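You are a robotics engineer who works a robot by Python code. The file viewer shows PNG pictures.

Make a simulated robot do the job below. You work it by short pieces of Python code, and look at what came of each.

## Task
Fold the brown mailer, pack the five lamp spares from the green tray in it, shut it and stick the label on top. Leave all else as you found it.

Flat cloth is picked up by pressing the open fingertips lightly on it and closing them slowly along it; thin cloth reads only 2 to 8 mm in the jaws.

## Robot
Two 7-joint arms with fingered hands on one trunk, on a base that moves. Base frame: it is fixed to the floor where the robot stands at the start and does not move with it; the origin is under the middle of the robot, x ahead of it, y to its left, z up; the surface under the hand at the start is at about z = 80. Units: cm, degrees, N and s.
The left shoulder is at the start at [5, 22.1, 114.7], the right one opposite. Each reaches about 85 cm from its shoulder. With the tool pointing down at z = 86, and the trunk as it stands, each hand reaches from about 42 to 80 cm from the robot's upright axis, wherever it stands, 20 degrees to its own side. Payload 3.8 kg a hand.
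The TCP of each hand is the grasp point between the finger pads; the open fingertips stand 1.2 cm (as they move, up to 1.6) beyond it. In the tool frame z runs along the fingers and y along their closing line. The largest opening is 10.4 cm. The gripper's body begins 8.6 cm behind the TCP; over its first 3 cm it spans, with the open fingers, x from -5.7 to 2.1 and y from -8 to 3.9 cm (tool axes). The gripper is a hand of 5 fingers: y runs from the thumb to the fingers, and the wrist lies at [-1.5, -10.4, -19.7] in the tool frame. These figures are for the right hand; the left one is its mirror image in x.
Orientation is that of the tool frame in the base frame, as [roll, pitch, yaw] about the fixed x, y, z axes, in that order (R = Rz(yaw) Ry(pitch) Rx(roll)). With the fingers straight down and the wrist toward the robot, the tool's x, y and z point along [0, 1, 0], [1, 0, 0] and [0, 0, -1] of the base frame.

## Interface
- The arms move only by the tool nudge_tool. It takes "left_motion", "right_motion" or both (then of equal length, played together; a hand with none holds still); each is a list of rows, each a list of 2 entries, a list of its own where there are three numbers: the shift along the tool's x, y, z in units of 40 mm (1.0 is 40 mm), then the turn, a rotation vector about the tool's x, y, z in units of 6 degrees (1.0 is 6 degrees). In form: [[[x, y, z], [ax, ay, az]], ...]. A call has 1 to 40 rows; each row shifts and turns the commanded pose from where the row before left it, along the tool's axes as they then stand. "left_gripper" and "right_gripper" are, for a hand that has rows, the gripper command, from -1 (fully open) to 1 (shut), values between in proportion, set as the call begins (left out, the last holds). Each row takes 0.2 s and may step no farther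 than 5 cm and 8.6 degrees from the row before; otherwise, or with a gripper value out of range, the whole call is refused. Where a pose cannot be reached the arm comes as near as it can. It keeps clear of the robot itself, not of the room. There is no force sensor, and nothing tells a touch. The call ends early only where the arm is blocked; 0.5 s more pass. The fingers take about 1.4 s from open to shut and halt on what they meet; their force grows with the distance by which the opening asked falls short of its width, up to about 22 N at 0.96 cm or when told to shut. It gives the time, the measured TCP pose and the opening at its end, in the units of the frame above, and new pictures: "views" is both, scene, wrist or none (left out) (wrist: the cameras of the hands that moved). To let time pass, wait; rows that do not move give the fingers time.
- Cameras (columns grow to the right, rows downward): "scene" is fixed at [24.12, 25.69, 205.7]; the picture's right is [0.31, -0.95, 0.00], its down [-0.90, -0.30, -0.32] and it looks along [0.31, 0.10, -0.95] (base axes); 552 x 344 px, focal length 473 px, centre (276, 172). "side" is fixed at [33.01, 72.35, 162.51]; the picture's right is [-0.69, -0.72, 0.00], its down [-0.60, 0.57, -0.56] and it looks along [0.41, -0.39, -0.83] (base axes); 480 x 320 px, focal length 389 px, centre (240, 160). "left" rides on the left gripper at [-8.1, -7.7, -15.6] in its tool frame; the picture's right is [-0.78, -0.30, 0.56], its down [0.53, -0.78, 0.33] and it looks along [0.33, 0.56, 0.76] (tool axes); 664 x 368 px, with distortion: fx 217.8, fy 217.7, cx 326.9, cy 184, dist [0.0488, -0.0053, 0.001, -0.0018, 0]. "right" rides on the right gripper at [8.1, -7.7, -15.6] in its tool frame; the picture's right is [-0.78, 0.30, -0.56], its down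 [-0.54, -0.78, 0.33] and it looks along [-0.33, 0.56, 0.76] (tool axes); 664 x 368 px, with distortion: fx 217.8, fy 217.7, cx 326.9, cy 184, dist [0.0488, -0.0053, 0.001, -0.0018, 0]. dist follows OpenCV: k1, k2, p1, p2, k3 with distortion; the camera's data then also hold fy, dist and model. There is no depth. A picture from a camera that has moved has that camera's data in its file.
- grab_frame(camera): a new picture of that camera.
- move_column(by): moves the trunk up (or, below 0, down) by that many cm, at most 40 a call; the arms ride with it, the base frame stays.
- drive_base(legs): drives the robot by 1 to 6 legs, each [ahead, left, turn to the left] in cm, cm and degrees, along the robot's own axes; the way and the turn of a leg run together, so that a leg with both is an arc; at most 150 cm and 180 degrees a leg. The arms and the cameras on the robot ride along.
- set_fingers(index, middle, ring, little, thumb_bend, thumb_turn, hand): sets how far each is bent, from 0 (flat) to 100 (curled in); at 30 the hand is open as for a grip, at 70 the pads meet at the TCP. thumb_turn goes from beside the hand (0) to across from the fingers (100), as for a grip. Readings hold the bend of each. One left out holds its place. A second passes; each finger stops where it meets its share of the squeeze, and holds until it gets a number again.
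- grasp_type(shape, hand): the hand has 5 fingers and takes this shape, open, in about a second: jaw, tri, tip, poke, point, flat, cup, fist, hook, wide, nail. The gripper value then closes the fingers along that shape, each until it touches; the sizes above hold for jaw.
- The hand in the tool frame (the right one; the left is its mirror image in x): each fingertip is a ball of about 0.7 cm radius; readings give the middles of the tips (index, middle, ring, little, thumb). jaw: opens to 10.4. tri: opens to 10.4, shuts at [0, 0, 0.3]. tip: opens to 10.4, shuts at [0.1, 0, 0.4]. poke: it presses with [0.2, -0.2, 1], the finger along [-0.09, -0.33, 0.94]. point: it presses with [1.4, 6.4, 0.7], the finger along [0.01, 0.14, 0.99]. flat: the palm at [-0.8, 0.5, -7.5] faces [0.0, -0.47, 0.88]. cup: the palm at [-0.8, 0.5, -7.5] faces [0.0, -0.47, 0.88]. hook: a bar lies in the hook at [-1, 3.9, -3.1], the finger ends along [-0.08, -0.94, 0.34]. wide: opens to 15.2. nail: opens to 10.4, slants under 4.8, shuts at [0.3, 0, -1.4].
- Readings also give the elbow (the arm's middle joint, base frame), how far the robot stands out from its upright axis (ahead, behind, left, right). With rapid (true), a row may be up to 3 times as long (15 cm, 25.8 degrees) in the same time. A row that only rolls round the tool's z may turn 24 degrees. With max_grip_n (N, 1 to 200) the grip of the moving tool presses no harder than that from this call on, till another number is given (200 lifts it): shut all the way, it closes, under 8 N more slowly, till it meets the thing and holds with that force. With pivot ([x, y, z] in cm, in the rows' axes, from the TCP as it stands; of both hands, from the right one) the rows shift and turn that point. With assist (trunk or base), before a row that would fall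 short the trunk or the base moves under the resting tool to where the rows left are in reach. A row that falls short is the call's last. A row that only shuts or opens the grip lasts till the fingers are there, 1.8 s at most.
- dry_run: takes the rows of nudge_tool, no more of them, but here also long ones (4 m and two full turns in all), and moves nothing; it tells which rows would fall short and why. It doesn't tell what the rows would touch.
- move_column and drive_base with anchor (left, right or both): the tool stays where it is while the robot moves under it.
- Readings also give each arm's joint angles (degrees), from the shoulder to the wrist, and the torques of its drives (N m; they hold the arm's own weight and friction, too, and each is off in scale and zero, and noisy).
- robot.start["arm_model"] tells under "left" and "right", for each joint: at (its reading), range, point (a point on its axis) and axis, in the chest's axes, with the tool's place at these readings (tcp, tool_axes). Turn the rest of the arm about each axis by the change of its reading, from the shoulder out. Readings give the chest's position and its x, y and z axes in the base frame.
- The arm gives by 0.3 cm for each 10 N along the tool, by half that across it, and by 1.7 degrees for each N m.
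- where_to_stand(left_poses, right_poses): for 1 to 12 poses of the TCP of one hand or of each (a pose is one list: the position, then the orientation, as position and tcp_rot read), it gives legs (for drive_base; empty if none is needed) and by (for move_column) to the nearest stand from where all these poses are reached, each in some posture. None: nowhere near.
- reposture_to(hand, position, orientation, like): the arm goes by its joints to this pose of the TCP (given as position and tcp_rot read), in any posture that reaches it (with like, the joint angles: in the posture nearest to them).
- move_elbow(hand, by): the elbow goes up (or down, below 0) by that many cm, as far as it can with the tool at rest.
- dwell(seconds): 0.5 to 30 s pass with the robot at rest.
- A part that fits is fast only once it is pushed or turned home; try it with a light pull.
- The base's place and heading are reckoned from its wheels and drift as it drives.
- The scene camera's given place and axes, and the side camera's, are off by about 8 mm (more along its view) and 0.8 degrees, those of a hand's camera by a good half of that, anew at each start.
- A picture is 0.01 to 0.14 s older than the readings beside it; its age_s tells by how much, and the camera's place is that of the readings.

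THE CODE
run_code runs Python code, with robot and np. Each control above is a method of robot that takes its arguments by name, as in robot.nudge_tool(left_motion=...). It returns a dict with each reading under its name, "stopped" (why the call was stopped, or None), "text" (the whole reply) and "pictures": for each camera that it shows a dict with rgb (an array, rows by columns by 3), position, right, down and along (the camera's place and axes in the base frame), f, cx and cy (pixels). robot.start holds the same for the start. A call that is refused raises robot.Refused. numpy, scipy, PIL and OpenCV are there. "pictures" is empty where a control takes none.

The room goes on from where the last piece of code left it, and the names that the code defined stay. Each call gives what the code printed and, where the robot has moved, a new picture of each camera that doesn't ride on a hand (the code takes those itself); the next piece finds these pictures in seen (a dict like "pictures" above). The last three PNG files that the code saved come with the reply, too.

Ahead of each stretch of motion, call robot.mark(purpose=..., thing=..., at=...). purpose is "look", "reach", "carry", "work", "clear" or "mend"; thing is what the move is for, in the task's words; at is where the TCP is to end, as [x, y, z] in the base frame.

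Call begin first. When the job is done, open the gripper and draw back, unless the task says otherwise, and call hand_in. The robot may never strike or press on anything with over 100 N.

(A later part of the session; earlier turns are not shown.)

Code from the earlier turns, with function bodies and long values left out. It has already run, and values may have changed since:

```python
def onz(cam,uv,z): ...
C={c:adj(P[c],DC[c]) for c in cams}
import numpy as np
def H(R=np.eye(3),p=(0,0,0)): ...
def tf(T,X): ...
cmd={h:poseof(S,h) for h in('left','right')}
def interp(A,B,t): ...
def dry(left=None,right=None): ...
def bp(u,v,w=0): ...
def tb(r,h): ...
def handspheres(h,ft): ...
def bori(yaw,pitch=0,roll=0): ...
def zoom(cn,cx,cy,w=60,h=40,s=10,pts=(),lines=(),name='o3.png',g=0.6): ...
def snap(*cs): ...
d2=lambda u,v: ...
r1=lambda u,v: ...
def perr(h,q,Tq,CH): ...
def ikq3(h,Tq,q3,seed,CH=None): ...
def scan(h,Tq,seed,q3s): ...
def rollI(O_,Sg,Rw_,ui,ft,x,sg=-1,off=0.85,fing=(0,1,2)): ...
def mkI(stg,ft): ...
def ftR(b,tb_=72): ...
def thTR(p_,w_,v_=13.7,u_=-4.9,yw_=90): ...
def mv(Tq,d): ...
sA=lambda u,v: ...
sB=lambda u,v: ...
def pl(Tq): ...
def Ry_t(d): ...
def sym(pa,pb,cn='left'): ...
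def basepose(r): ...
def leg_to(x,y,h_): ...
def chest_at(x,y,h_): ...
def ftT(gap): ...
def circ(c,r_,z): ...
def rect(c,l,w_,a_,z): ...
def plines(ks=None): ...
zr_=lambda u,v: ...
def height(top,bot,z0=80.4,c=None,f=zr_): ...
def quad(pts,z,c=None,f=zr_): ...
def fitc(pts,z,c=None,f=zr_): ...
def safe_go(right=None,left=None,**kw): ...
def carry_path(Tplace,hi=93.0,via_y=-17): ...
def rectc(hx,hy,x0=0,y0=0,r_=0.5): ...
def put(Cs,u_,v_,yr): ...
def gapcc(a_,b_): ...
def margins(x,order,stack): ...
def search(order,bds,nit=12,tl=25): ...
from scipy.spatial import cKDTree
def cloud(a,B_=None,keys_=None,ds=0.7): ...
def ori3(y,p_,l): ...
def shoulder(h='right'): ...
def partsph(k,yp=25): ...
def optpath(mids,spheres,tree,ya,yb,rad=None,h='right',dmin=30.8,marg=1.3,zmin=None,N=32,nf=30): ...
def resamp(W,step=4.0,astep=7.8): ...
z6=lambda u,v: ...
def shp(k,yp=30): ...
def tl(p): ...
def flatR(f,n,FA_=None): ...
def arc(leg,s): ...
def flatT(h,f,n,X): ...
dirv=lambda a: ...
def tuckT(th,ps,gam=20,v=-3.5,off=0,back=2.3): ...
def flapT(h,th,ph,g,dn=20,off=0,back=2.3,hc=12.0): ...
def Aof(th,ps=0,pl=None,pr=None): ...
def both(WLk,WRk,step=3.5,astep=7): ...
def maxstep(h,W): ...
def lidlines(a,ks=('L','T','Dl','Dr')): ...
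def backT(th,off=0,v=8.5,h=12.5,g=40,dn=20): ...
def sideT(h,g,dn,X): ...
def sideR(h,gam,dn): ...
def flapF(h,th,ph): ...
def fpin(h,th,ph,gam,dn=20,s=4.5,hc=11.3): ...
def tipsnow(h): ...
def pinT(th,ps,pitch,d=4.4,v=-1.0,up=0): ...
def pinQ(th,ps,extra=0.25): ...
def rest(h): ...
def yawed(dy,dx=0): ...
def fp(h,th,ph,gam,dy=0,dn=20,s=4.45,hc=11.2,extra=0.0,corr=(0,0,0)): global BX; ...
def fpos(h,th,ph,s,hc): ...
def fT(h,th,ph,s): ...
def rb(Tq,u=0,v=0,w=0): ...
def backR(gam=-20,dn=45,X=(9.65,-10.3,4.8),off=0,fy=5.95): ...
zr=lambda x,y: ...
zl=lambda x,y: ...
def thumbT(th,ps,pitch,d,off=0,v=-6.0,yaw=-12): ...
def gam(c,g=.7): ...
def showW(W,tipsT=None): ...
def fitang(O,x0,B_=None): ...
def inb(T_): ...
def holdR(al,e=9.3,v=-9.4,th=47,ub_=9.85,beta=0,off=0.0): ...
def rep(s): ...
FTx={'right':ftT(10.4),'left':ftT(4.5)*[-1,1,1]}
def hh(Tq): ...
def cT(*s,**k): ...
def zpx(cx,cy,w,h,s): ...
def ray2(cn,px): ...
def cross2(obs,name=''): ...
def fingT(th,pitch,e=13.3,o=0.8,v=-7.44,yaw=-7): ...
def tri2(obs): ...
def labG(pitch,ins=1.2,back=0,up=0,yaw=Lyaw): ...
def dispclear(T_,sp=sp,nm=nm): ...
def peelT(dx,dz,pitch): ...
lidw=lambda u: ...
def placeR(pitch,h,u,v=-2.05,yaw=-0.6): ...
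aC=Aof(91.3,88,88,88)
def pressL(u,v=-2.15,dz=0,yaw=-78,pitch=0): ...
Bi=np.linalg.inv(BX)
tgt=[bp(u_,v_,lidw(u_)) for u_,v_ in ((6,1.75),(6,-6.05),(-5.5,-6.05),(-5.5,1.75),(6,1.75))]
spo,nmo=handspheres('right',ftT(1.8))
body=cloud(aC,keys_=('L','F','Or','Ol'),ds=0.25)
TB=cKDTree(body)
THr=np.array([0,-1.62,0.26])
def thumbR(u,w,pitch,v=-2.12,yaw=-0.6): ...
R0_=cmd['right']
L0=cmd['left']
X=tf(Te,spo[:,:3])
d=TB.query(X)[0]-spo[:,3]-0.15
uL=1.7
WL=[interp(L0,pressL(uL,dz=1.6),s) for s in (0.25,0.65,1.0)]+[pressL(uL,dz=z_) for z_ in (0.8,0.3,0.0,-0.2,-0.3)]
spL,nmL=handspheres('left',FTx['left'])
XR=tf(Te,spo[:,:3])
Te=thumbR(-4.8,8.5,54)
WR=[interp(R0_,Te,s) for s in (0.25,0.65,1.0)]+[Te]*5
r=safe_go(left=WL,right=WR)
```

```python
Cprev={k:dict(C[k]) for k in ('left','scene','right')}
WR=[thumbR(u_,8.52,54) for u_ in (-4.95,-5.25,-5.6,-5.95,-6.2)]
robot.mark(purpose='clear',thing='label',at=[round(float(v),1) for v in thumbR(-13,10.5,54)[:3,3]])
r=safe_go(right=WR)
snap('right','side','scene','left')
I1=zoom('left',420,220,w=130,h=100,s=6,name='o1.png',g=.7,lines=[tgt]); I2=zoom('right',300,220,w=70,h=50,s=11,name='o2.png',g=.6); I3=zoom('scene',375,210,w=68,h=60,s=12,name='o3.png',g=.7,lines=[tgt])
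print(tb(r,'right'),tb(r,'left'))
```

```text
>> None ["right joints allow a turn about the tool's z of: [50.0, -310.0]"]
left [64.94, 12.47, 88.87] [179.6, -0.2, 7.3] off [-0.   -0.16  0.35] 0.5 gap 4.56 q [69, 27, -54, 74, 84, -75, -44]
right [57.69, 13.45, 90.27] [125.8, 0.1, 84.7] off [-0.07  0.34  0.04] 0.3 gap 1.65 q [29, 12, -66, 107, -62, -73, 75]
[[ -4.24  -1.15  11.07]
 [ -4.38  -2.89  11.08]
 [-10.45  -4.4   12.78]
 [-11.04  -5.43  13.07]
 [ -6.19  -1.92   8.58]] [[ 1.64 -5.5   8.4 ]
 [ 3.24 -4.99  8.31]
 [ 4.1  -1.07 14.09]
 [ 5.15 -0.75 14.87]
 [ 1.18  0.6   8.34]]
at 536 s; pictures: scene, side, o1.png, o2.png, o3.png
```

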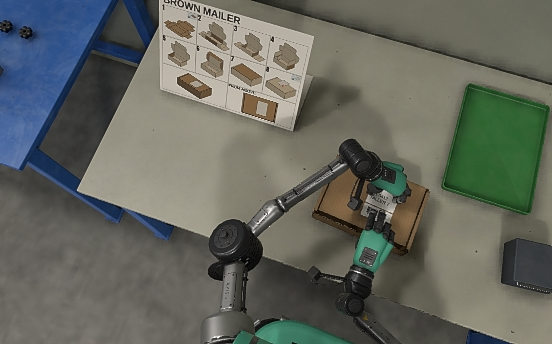

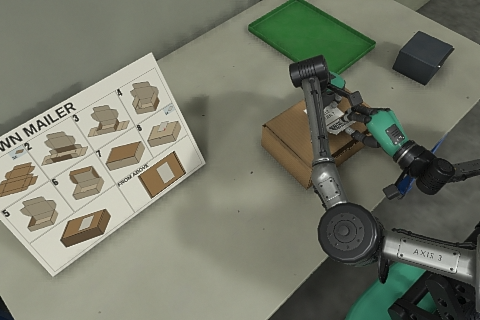

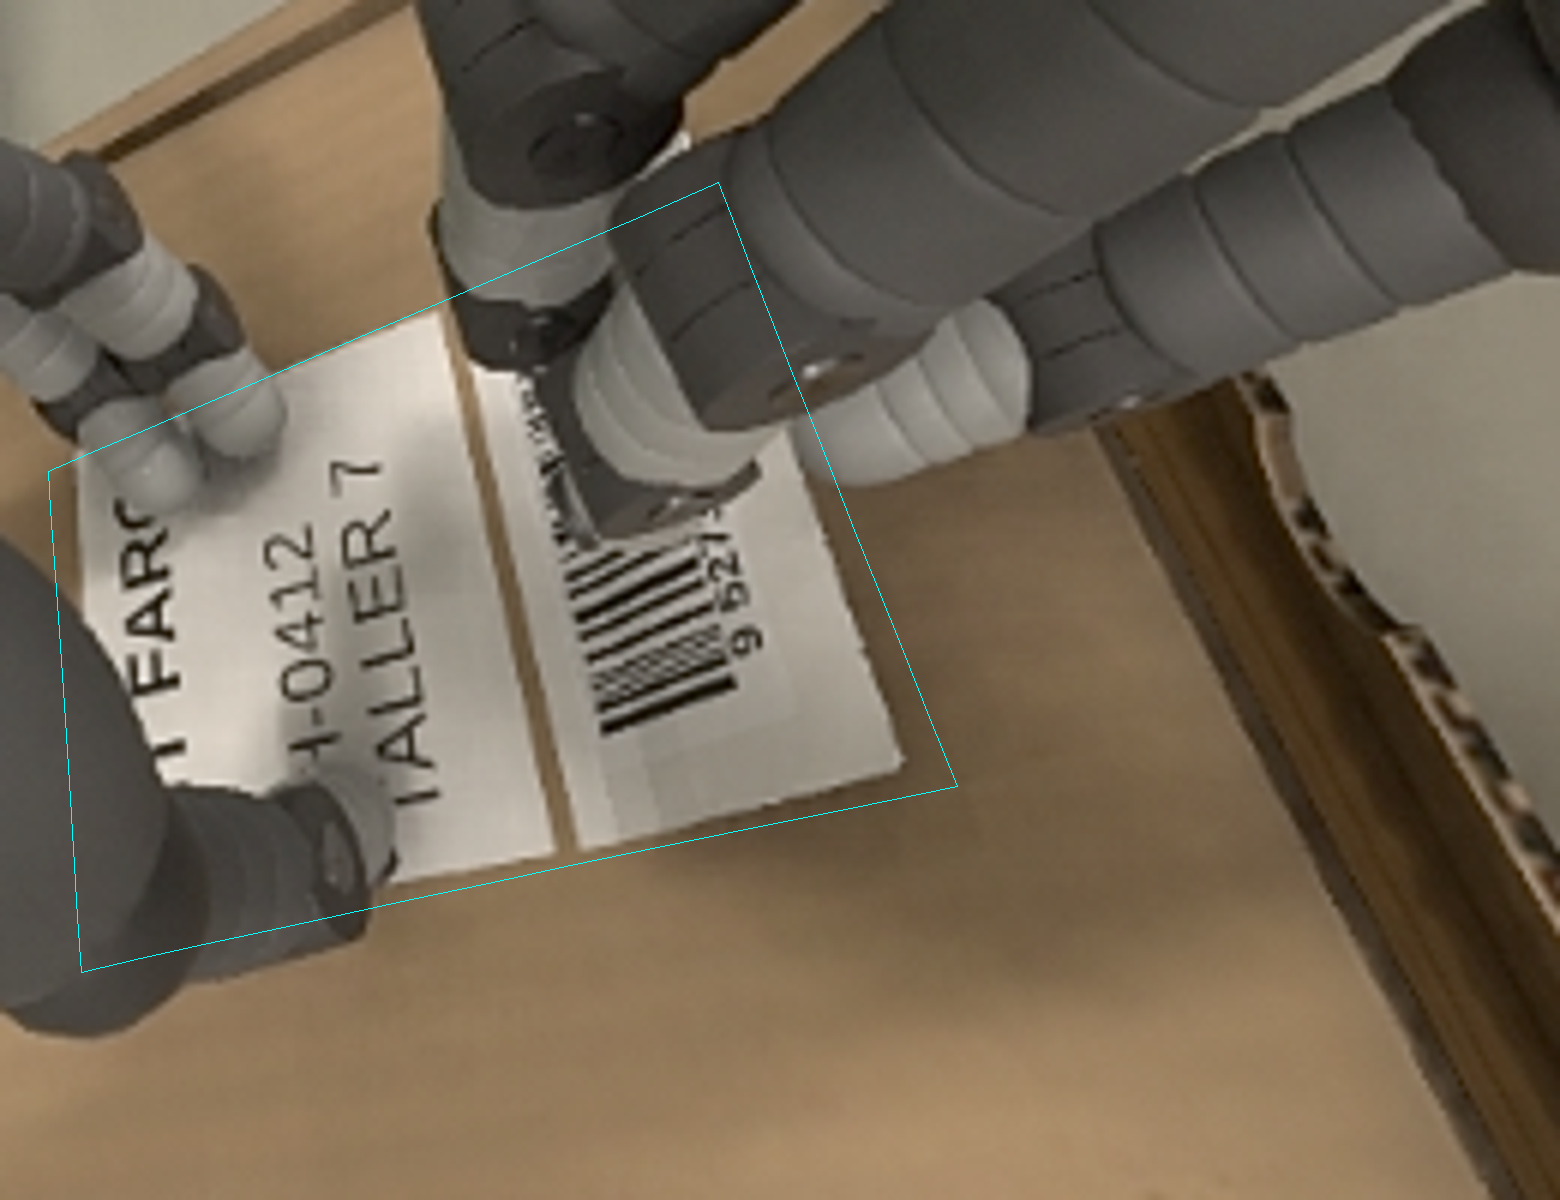

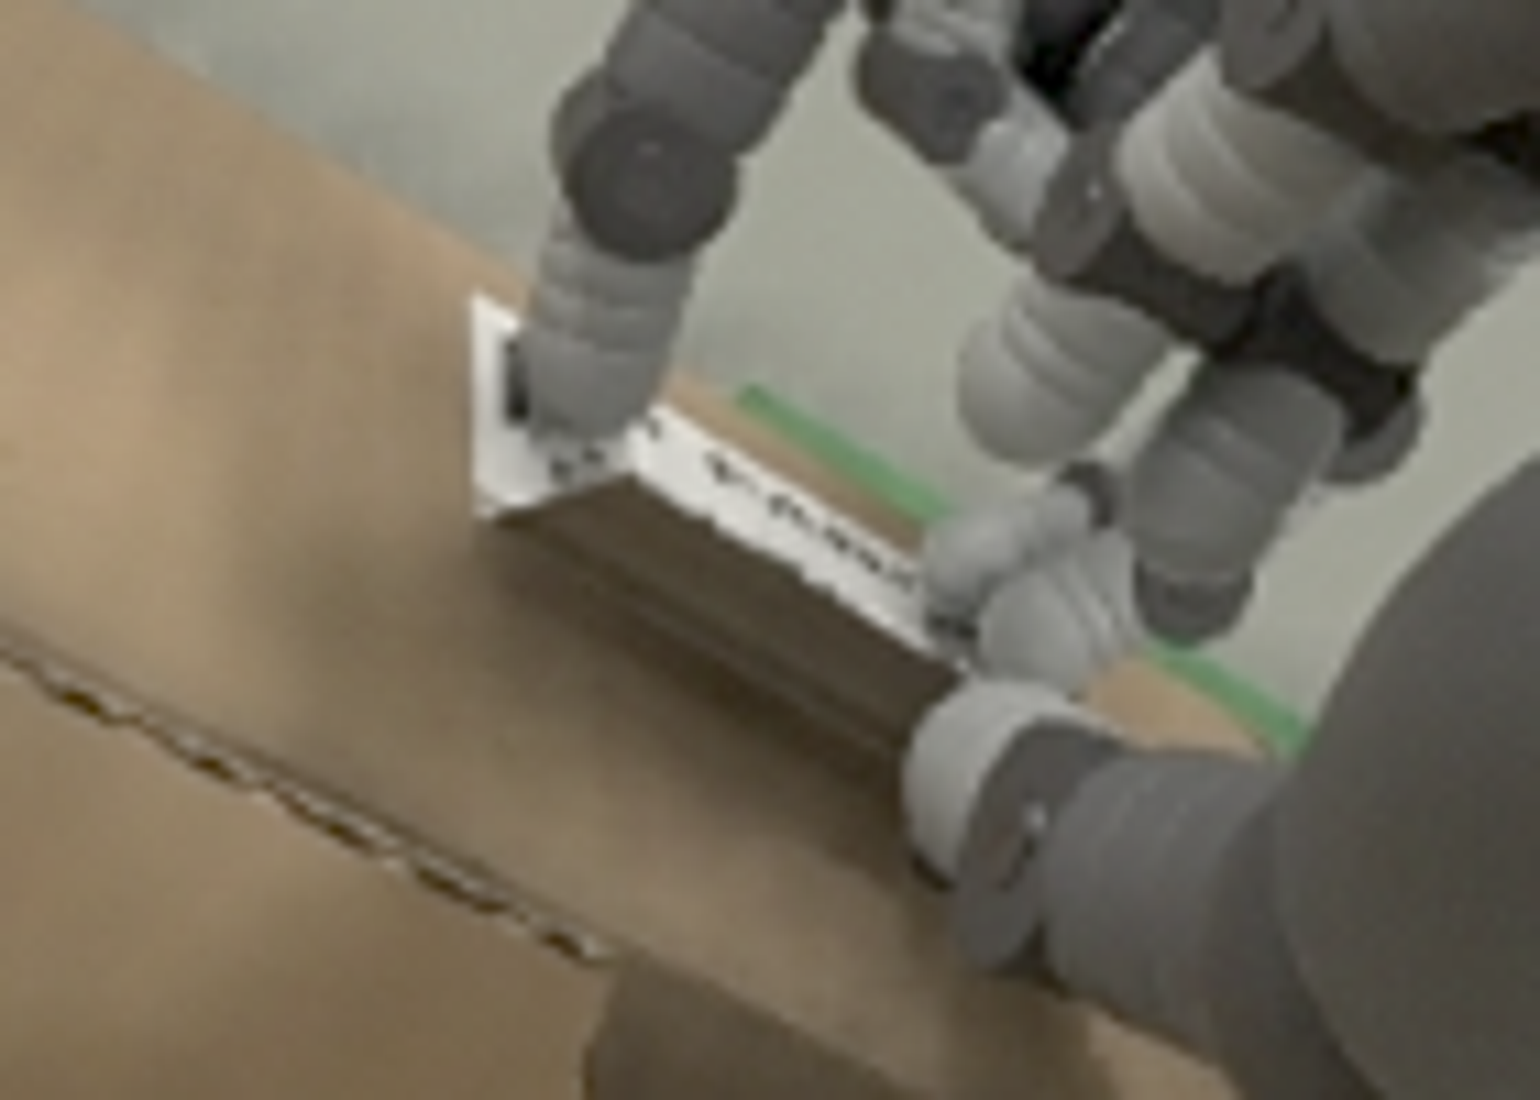

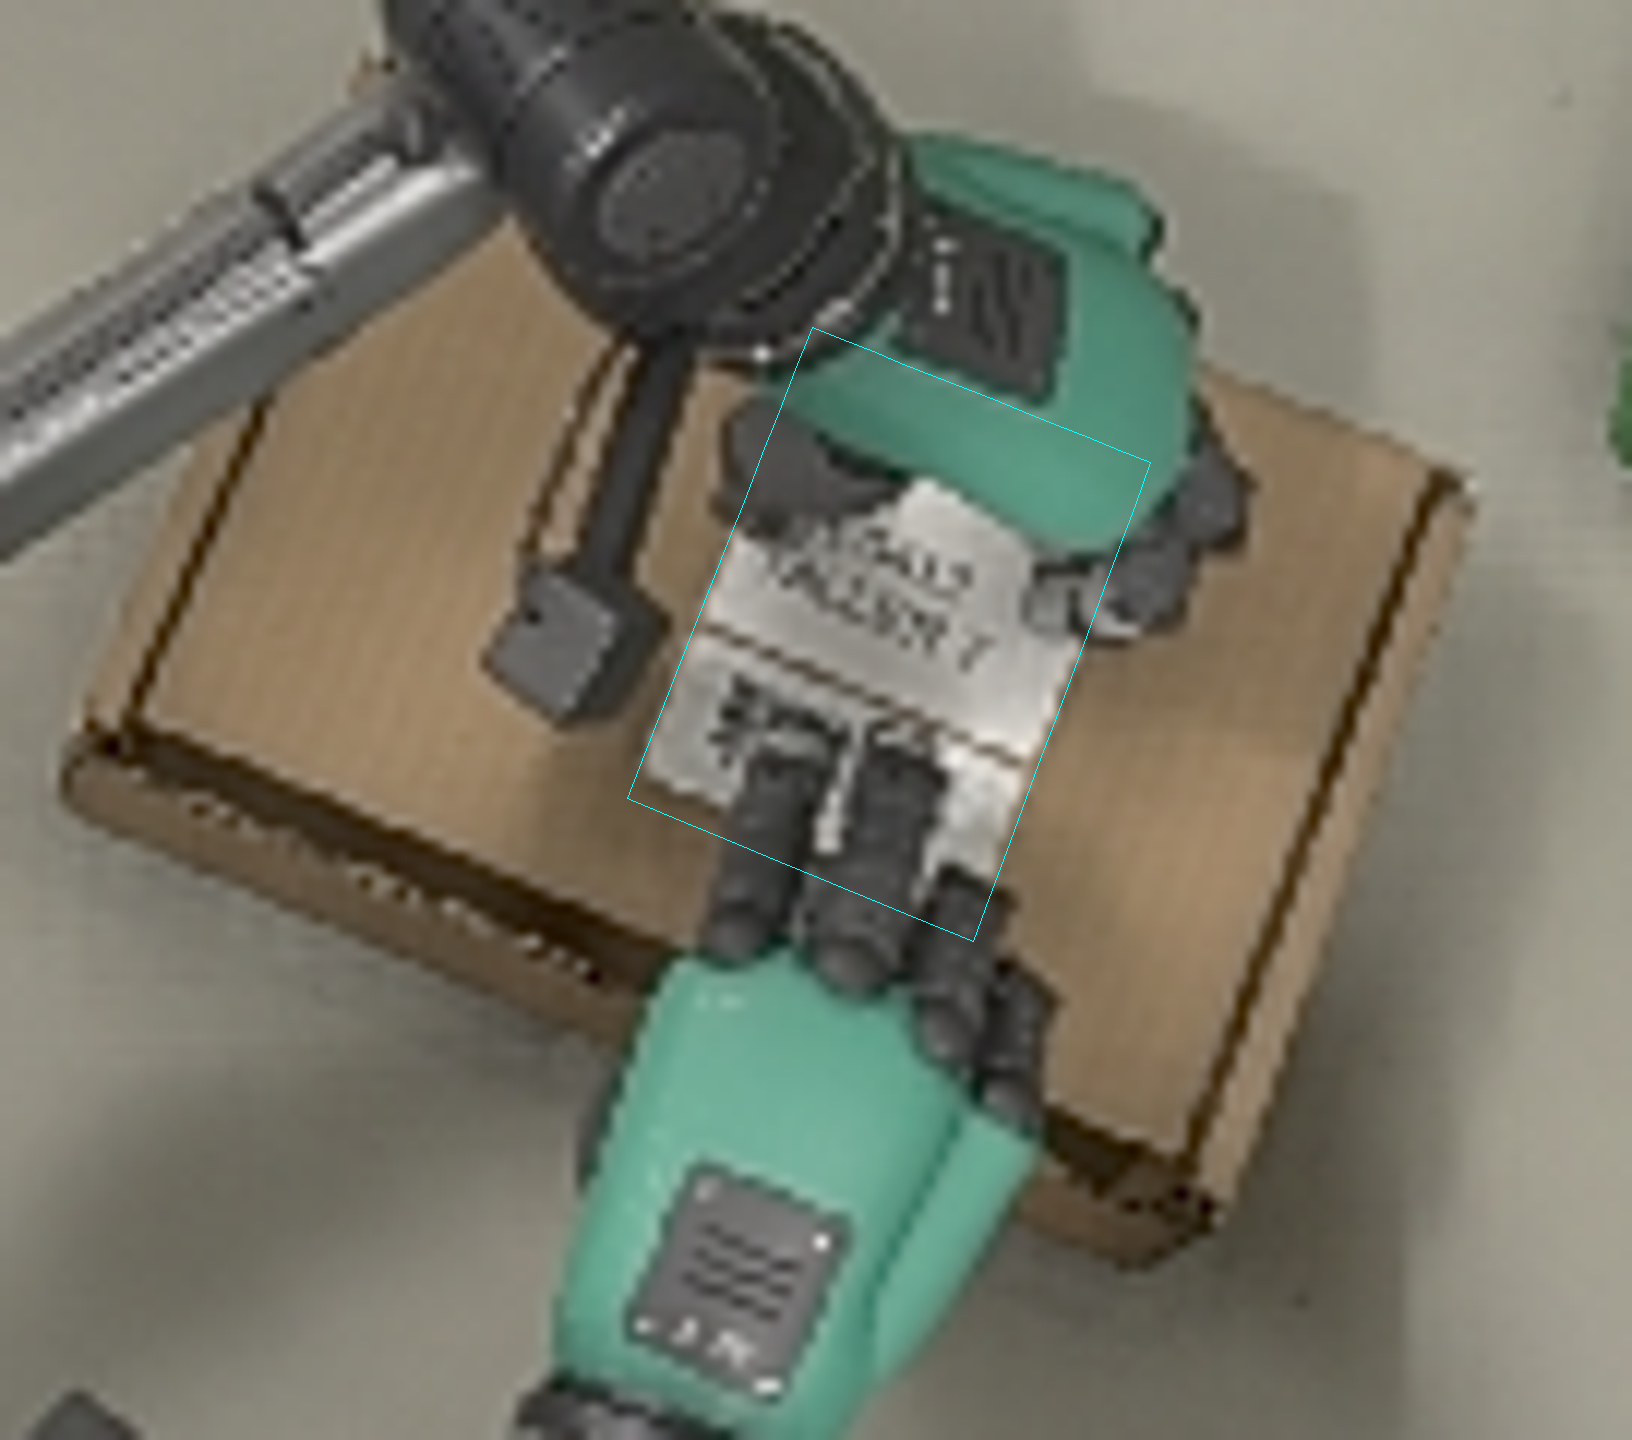

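```python
zl_=zpx(420,220,130,100,6); zr_2=zpx(300,220,70,50,11); zc_=zpx(375,210,68,60,12)
def nl(obs,tag):
    X,res=tri2(obs); print(tag,np.round(tf(Bi,X),2),res.tolist()); return X
nl([('left',zl_(903,765)),('right',zr_2(637,470)),('scene',zc_(643,770))],'near-left now')
nl([('left',zl_(903,765)),('right',zr_2(637,470))],'near-left now, hands')
C['pl']=Cprev['left']; C['pr']=Cprev['right']; C['ps']=Cprev['scene']
nl([('pl',zl_(836,771)),('pr',zr_2(682,430))],'near-left before, hands')
for cn,px in (('left',zl_(555,851)),('left',zl_(580,848)),('left',zl_(76,458)),('pl',zl_(52,470))):
    print(cn,np.round(tf(Bi,np.array(onz(C[cn],px,87.72),float).reshape(-1)[:3]),2))
print(np.round(r['right_joint torques'],2),np.round(r['left_joint torques'],2))
I1=zoom('left',395,225,w=60,h=50,s=14,name='o1.png',g=.7); I3=zoom('side',340,118,w=36,h=30,s=22,name='o3.png',g=.7)
```

```text
near-left now [-5.34  1.64  9.17] [0.01, -0.08, -0.19, -0.13, 0.11, 0.07]
near-left now, hands [-5.35  1.58  9.16] [0.0, -0.15, -0.15, -0.08]
near-left before, hands [-4.93  1.57  9.84] [0.0, -0.09, -0.09, -0.05]
left [-1.19  1.57  7.52]
left [-1.5   1.59  7.52]
left [ 5.47 -6.15  7.52]
pl [ 5.96 -6.2   7.52]
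[10.27 -2.29  2.8   6.69 -0.84  0.3   0.24] [11.08  1.72  5.49  4.53  0.16  0.07 -0.08]
at 536 s; pictures: o1.png, o3.png
```

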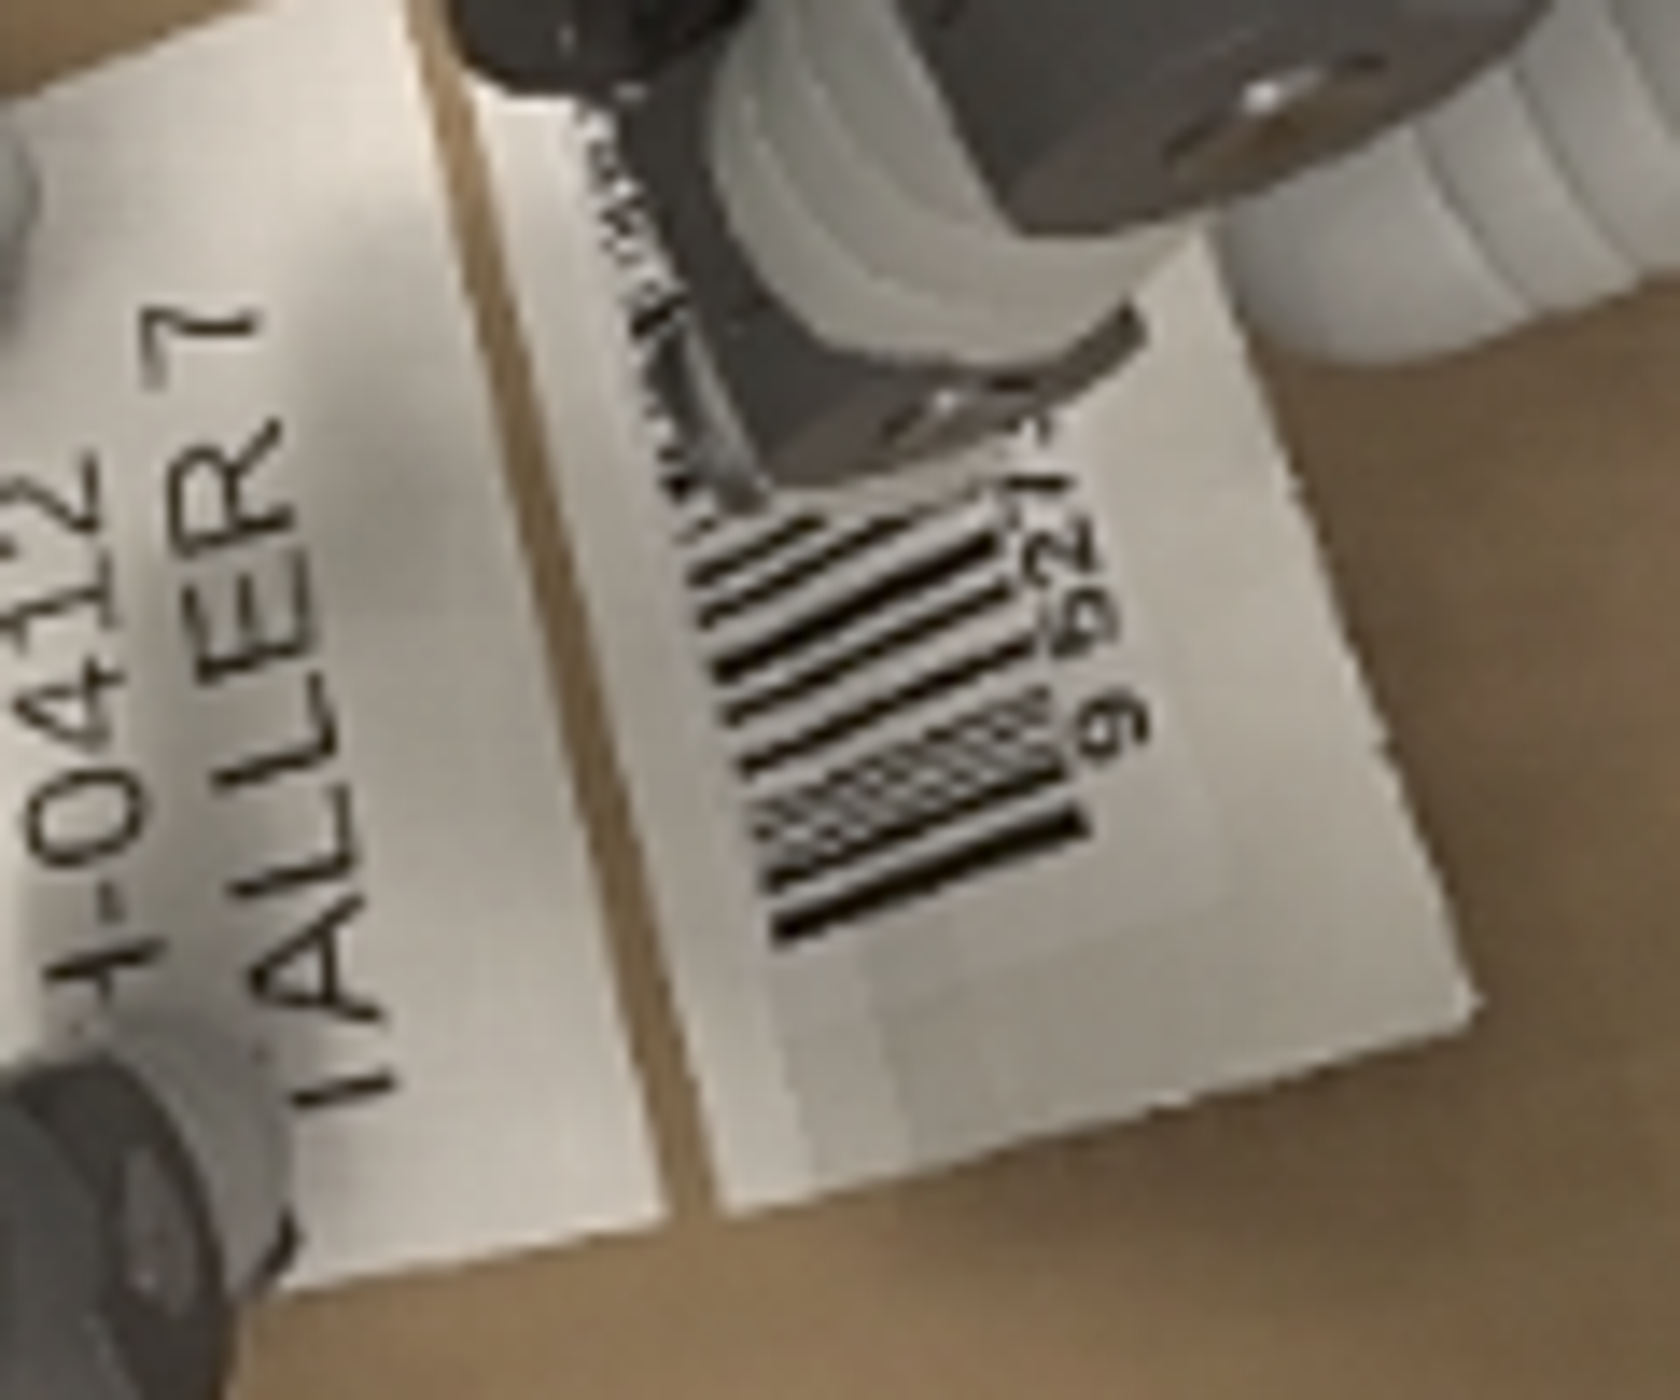

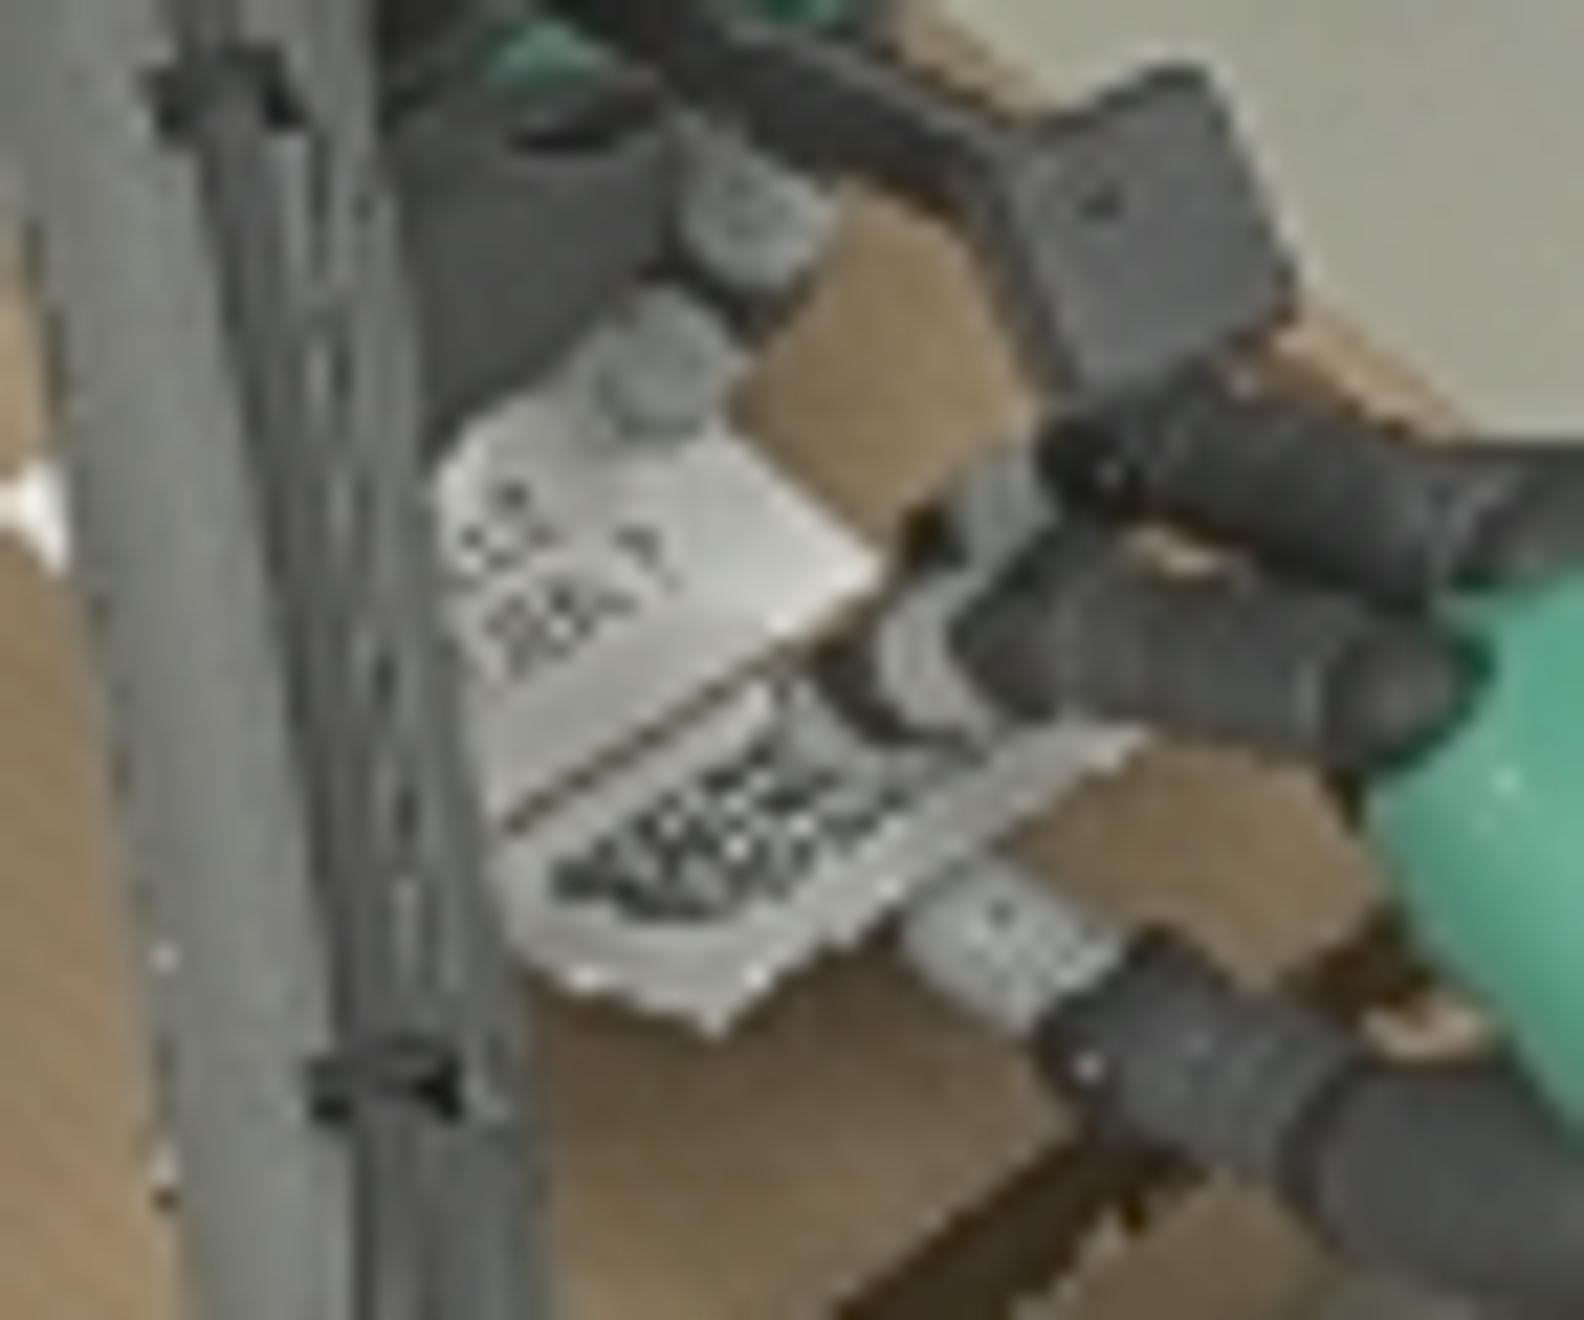

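```python
WR=[thumbR(u_,w_,54,v=-2.2) for u_,w_ in ((-6.4,8.52),(-6.8,8.52),(-7.3,8.6),(-7.8,8.75),(-8.2,8.9))]
r=safe_go(right=WR)
snap('right','side','scene','left')
I1=zoom('left',420,220,w=130,h=100,s=6,name='o1.png',g=.7,lines=[tgt]); I2=zoom('right',300,220,w=70,h=50,s=11,name='o2.png',g=.6); I3=zoom('scene',375,210,w=68,h=60,s=12,name='o3.png',g=.7,lines=[tgt])
print(tb(r,'right'),tb(r,'left'))
```

```text
>> None ["right joints allow a turn about the tool's z of: [50.0, -310.0]"]
left [64.91, 12.49, 88.88] [179.6, -0.2, 7.3] off [-0.03 -0.14  0.36] 0.5 gap 4.56 q [69, 27, -54, 74, 84, -75, -44]
right [55.64, 13.43, 90.52] [125.8, 0.1, 84.7] off [-0.12  0.23 -0.09] 0.3 gap 1.65 q [27, 12, -67, 110, -64, -74, 74]
[[ -6.28  -1.34  11.32]
 [ -6.42  -3.08  11.33]
 [-12.49  -4.59  13.03]
 [-13.08  -5.63  13.32]
 [ -8.23  -2.11   8.83]] [[ 1.61 -5.49  8.41]
 [ 3.34 -4.91  8.34]
 [ 4.07 -1.05 14.1 ]
 [ 5.12 -0.74 14.88]
 [ 1.14  0.62  8.35]]
at 538 s; pictures: scene, side, o1.png, o2.png, o3.png
```

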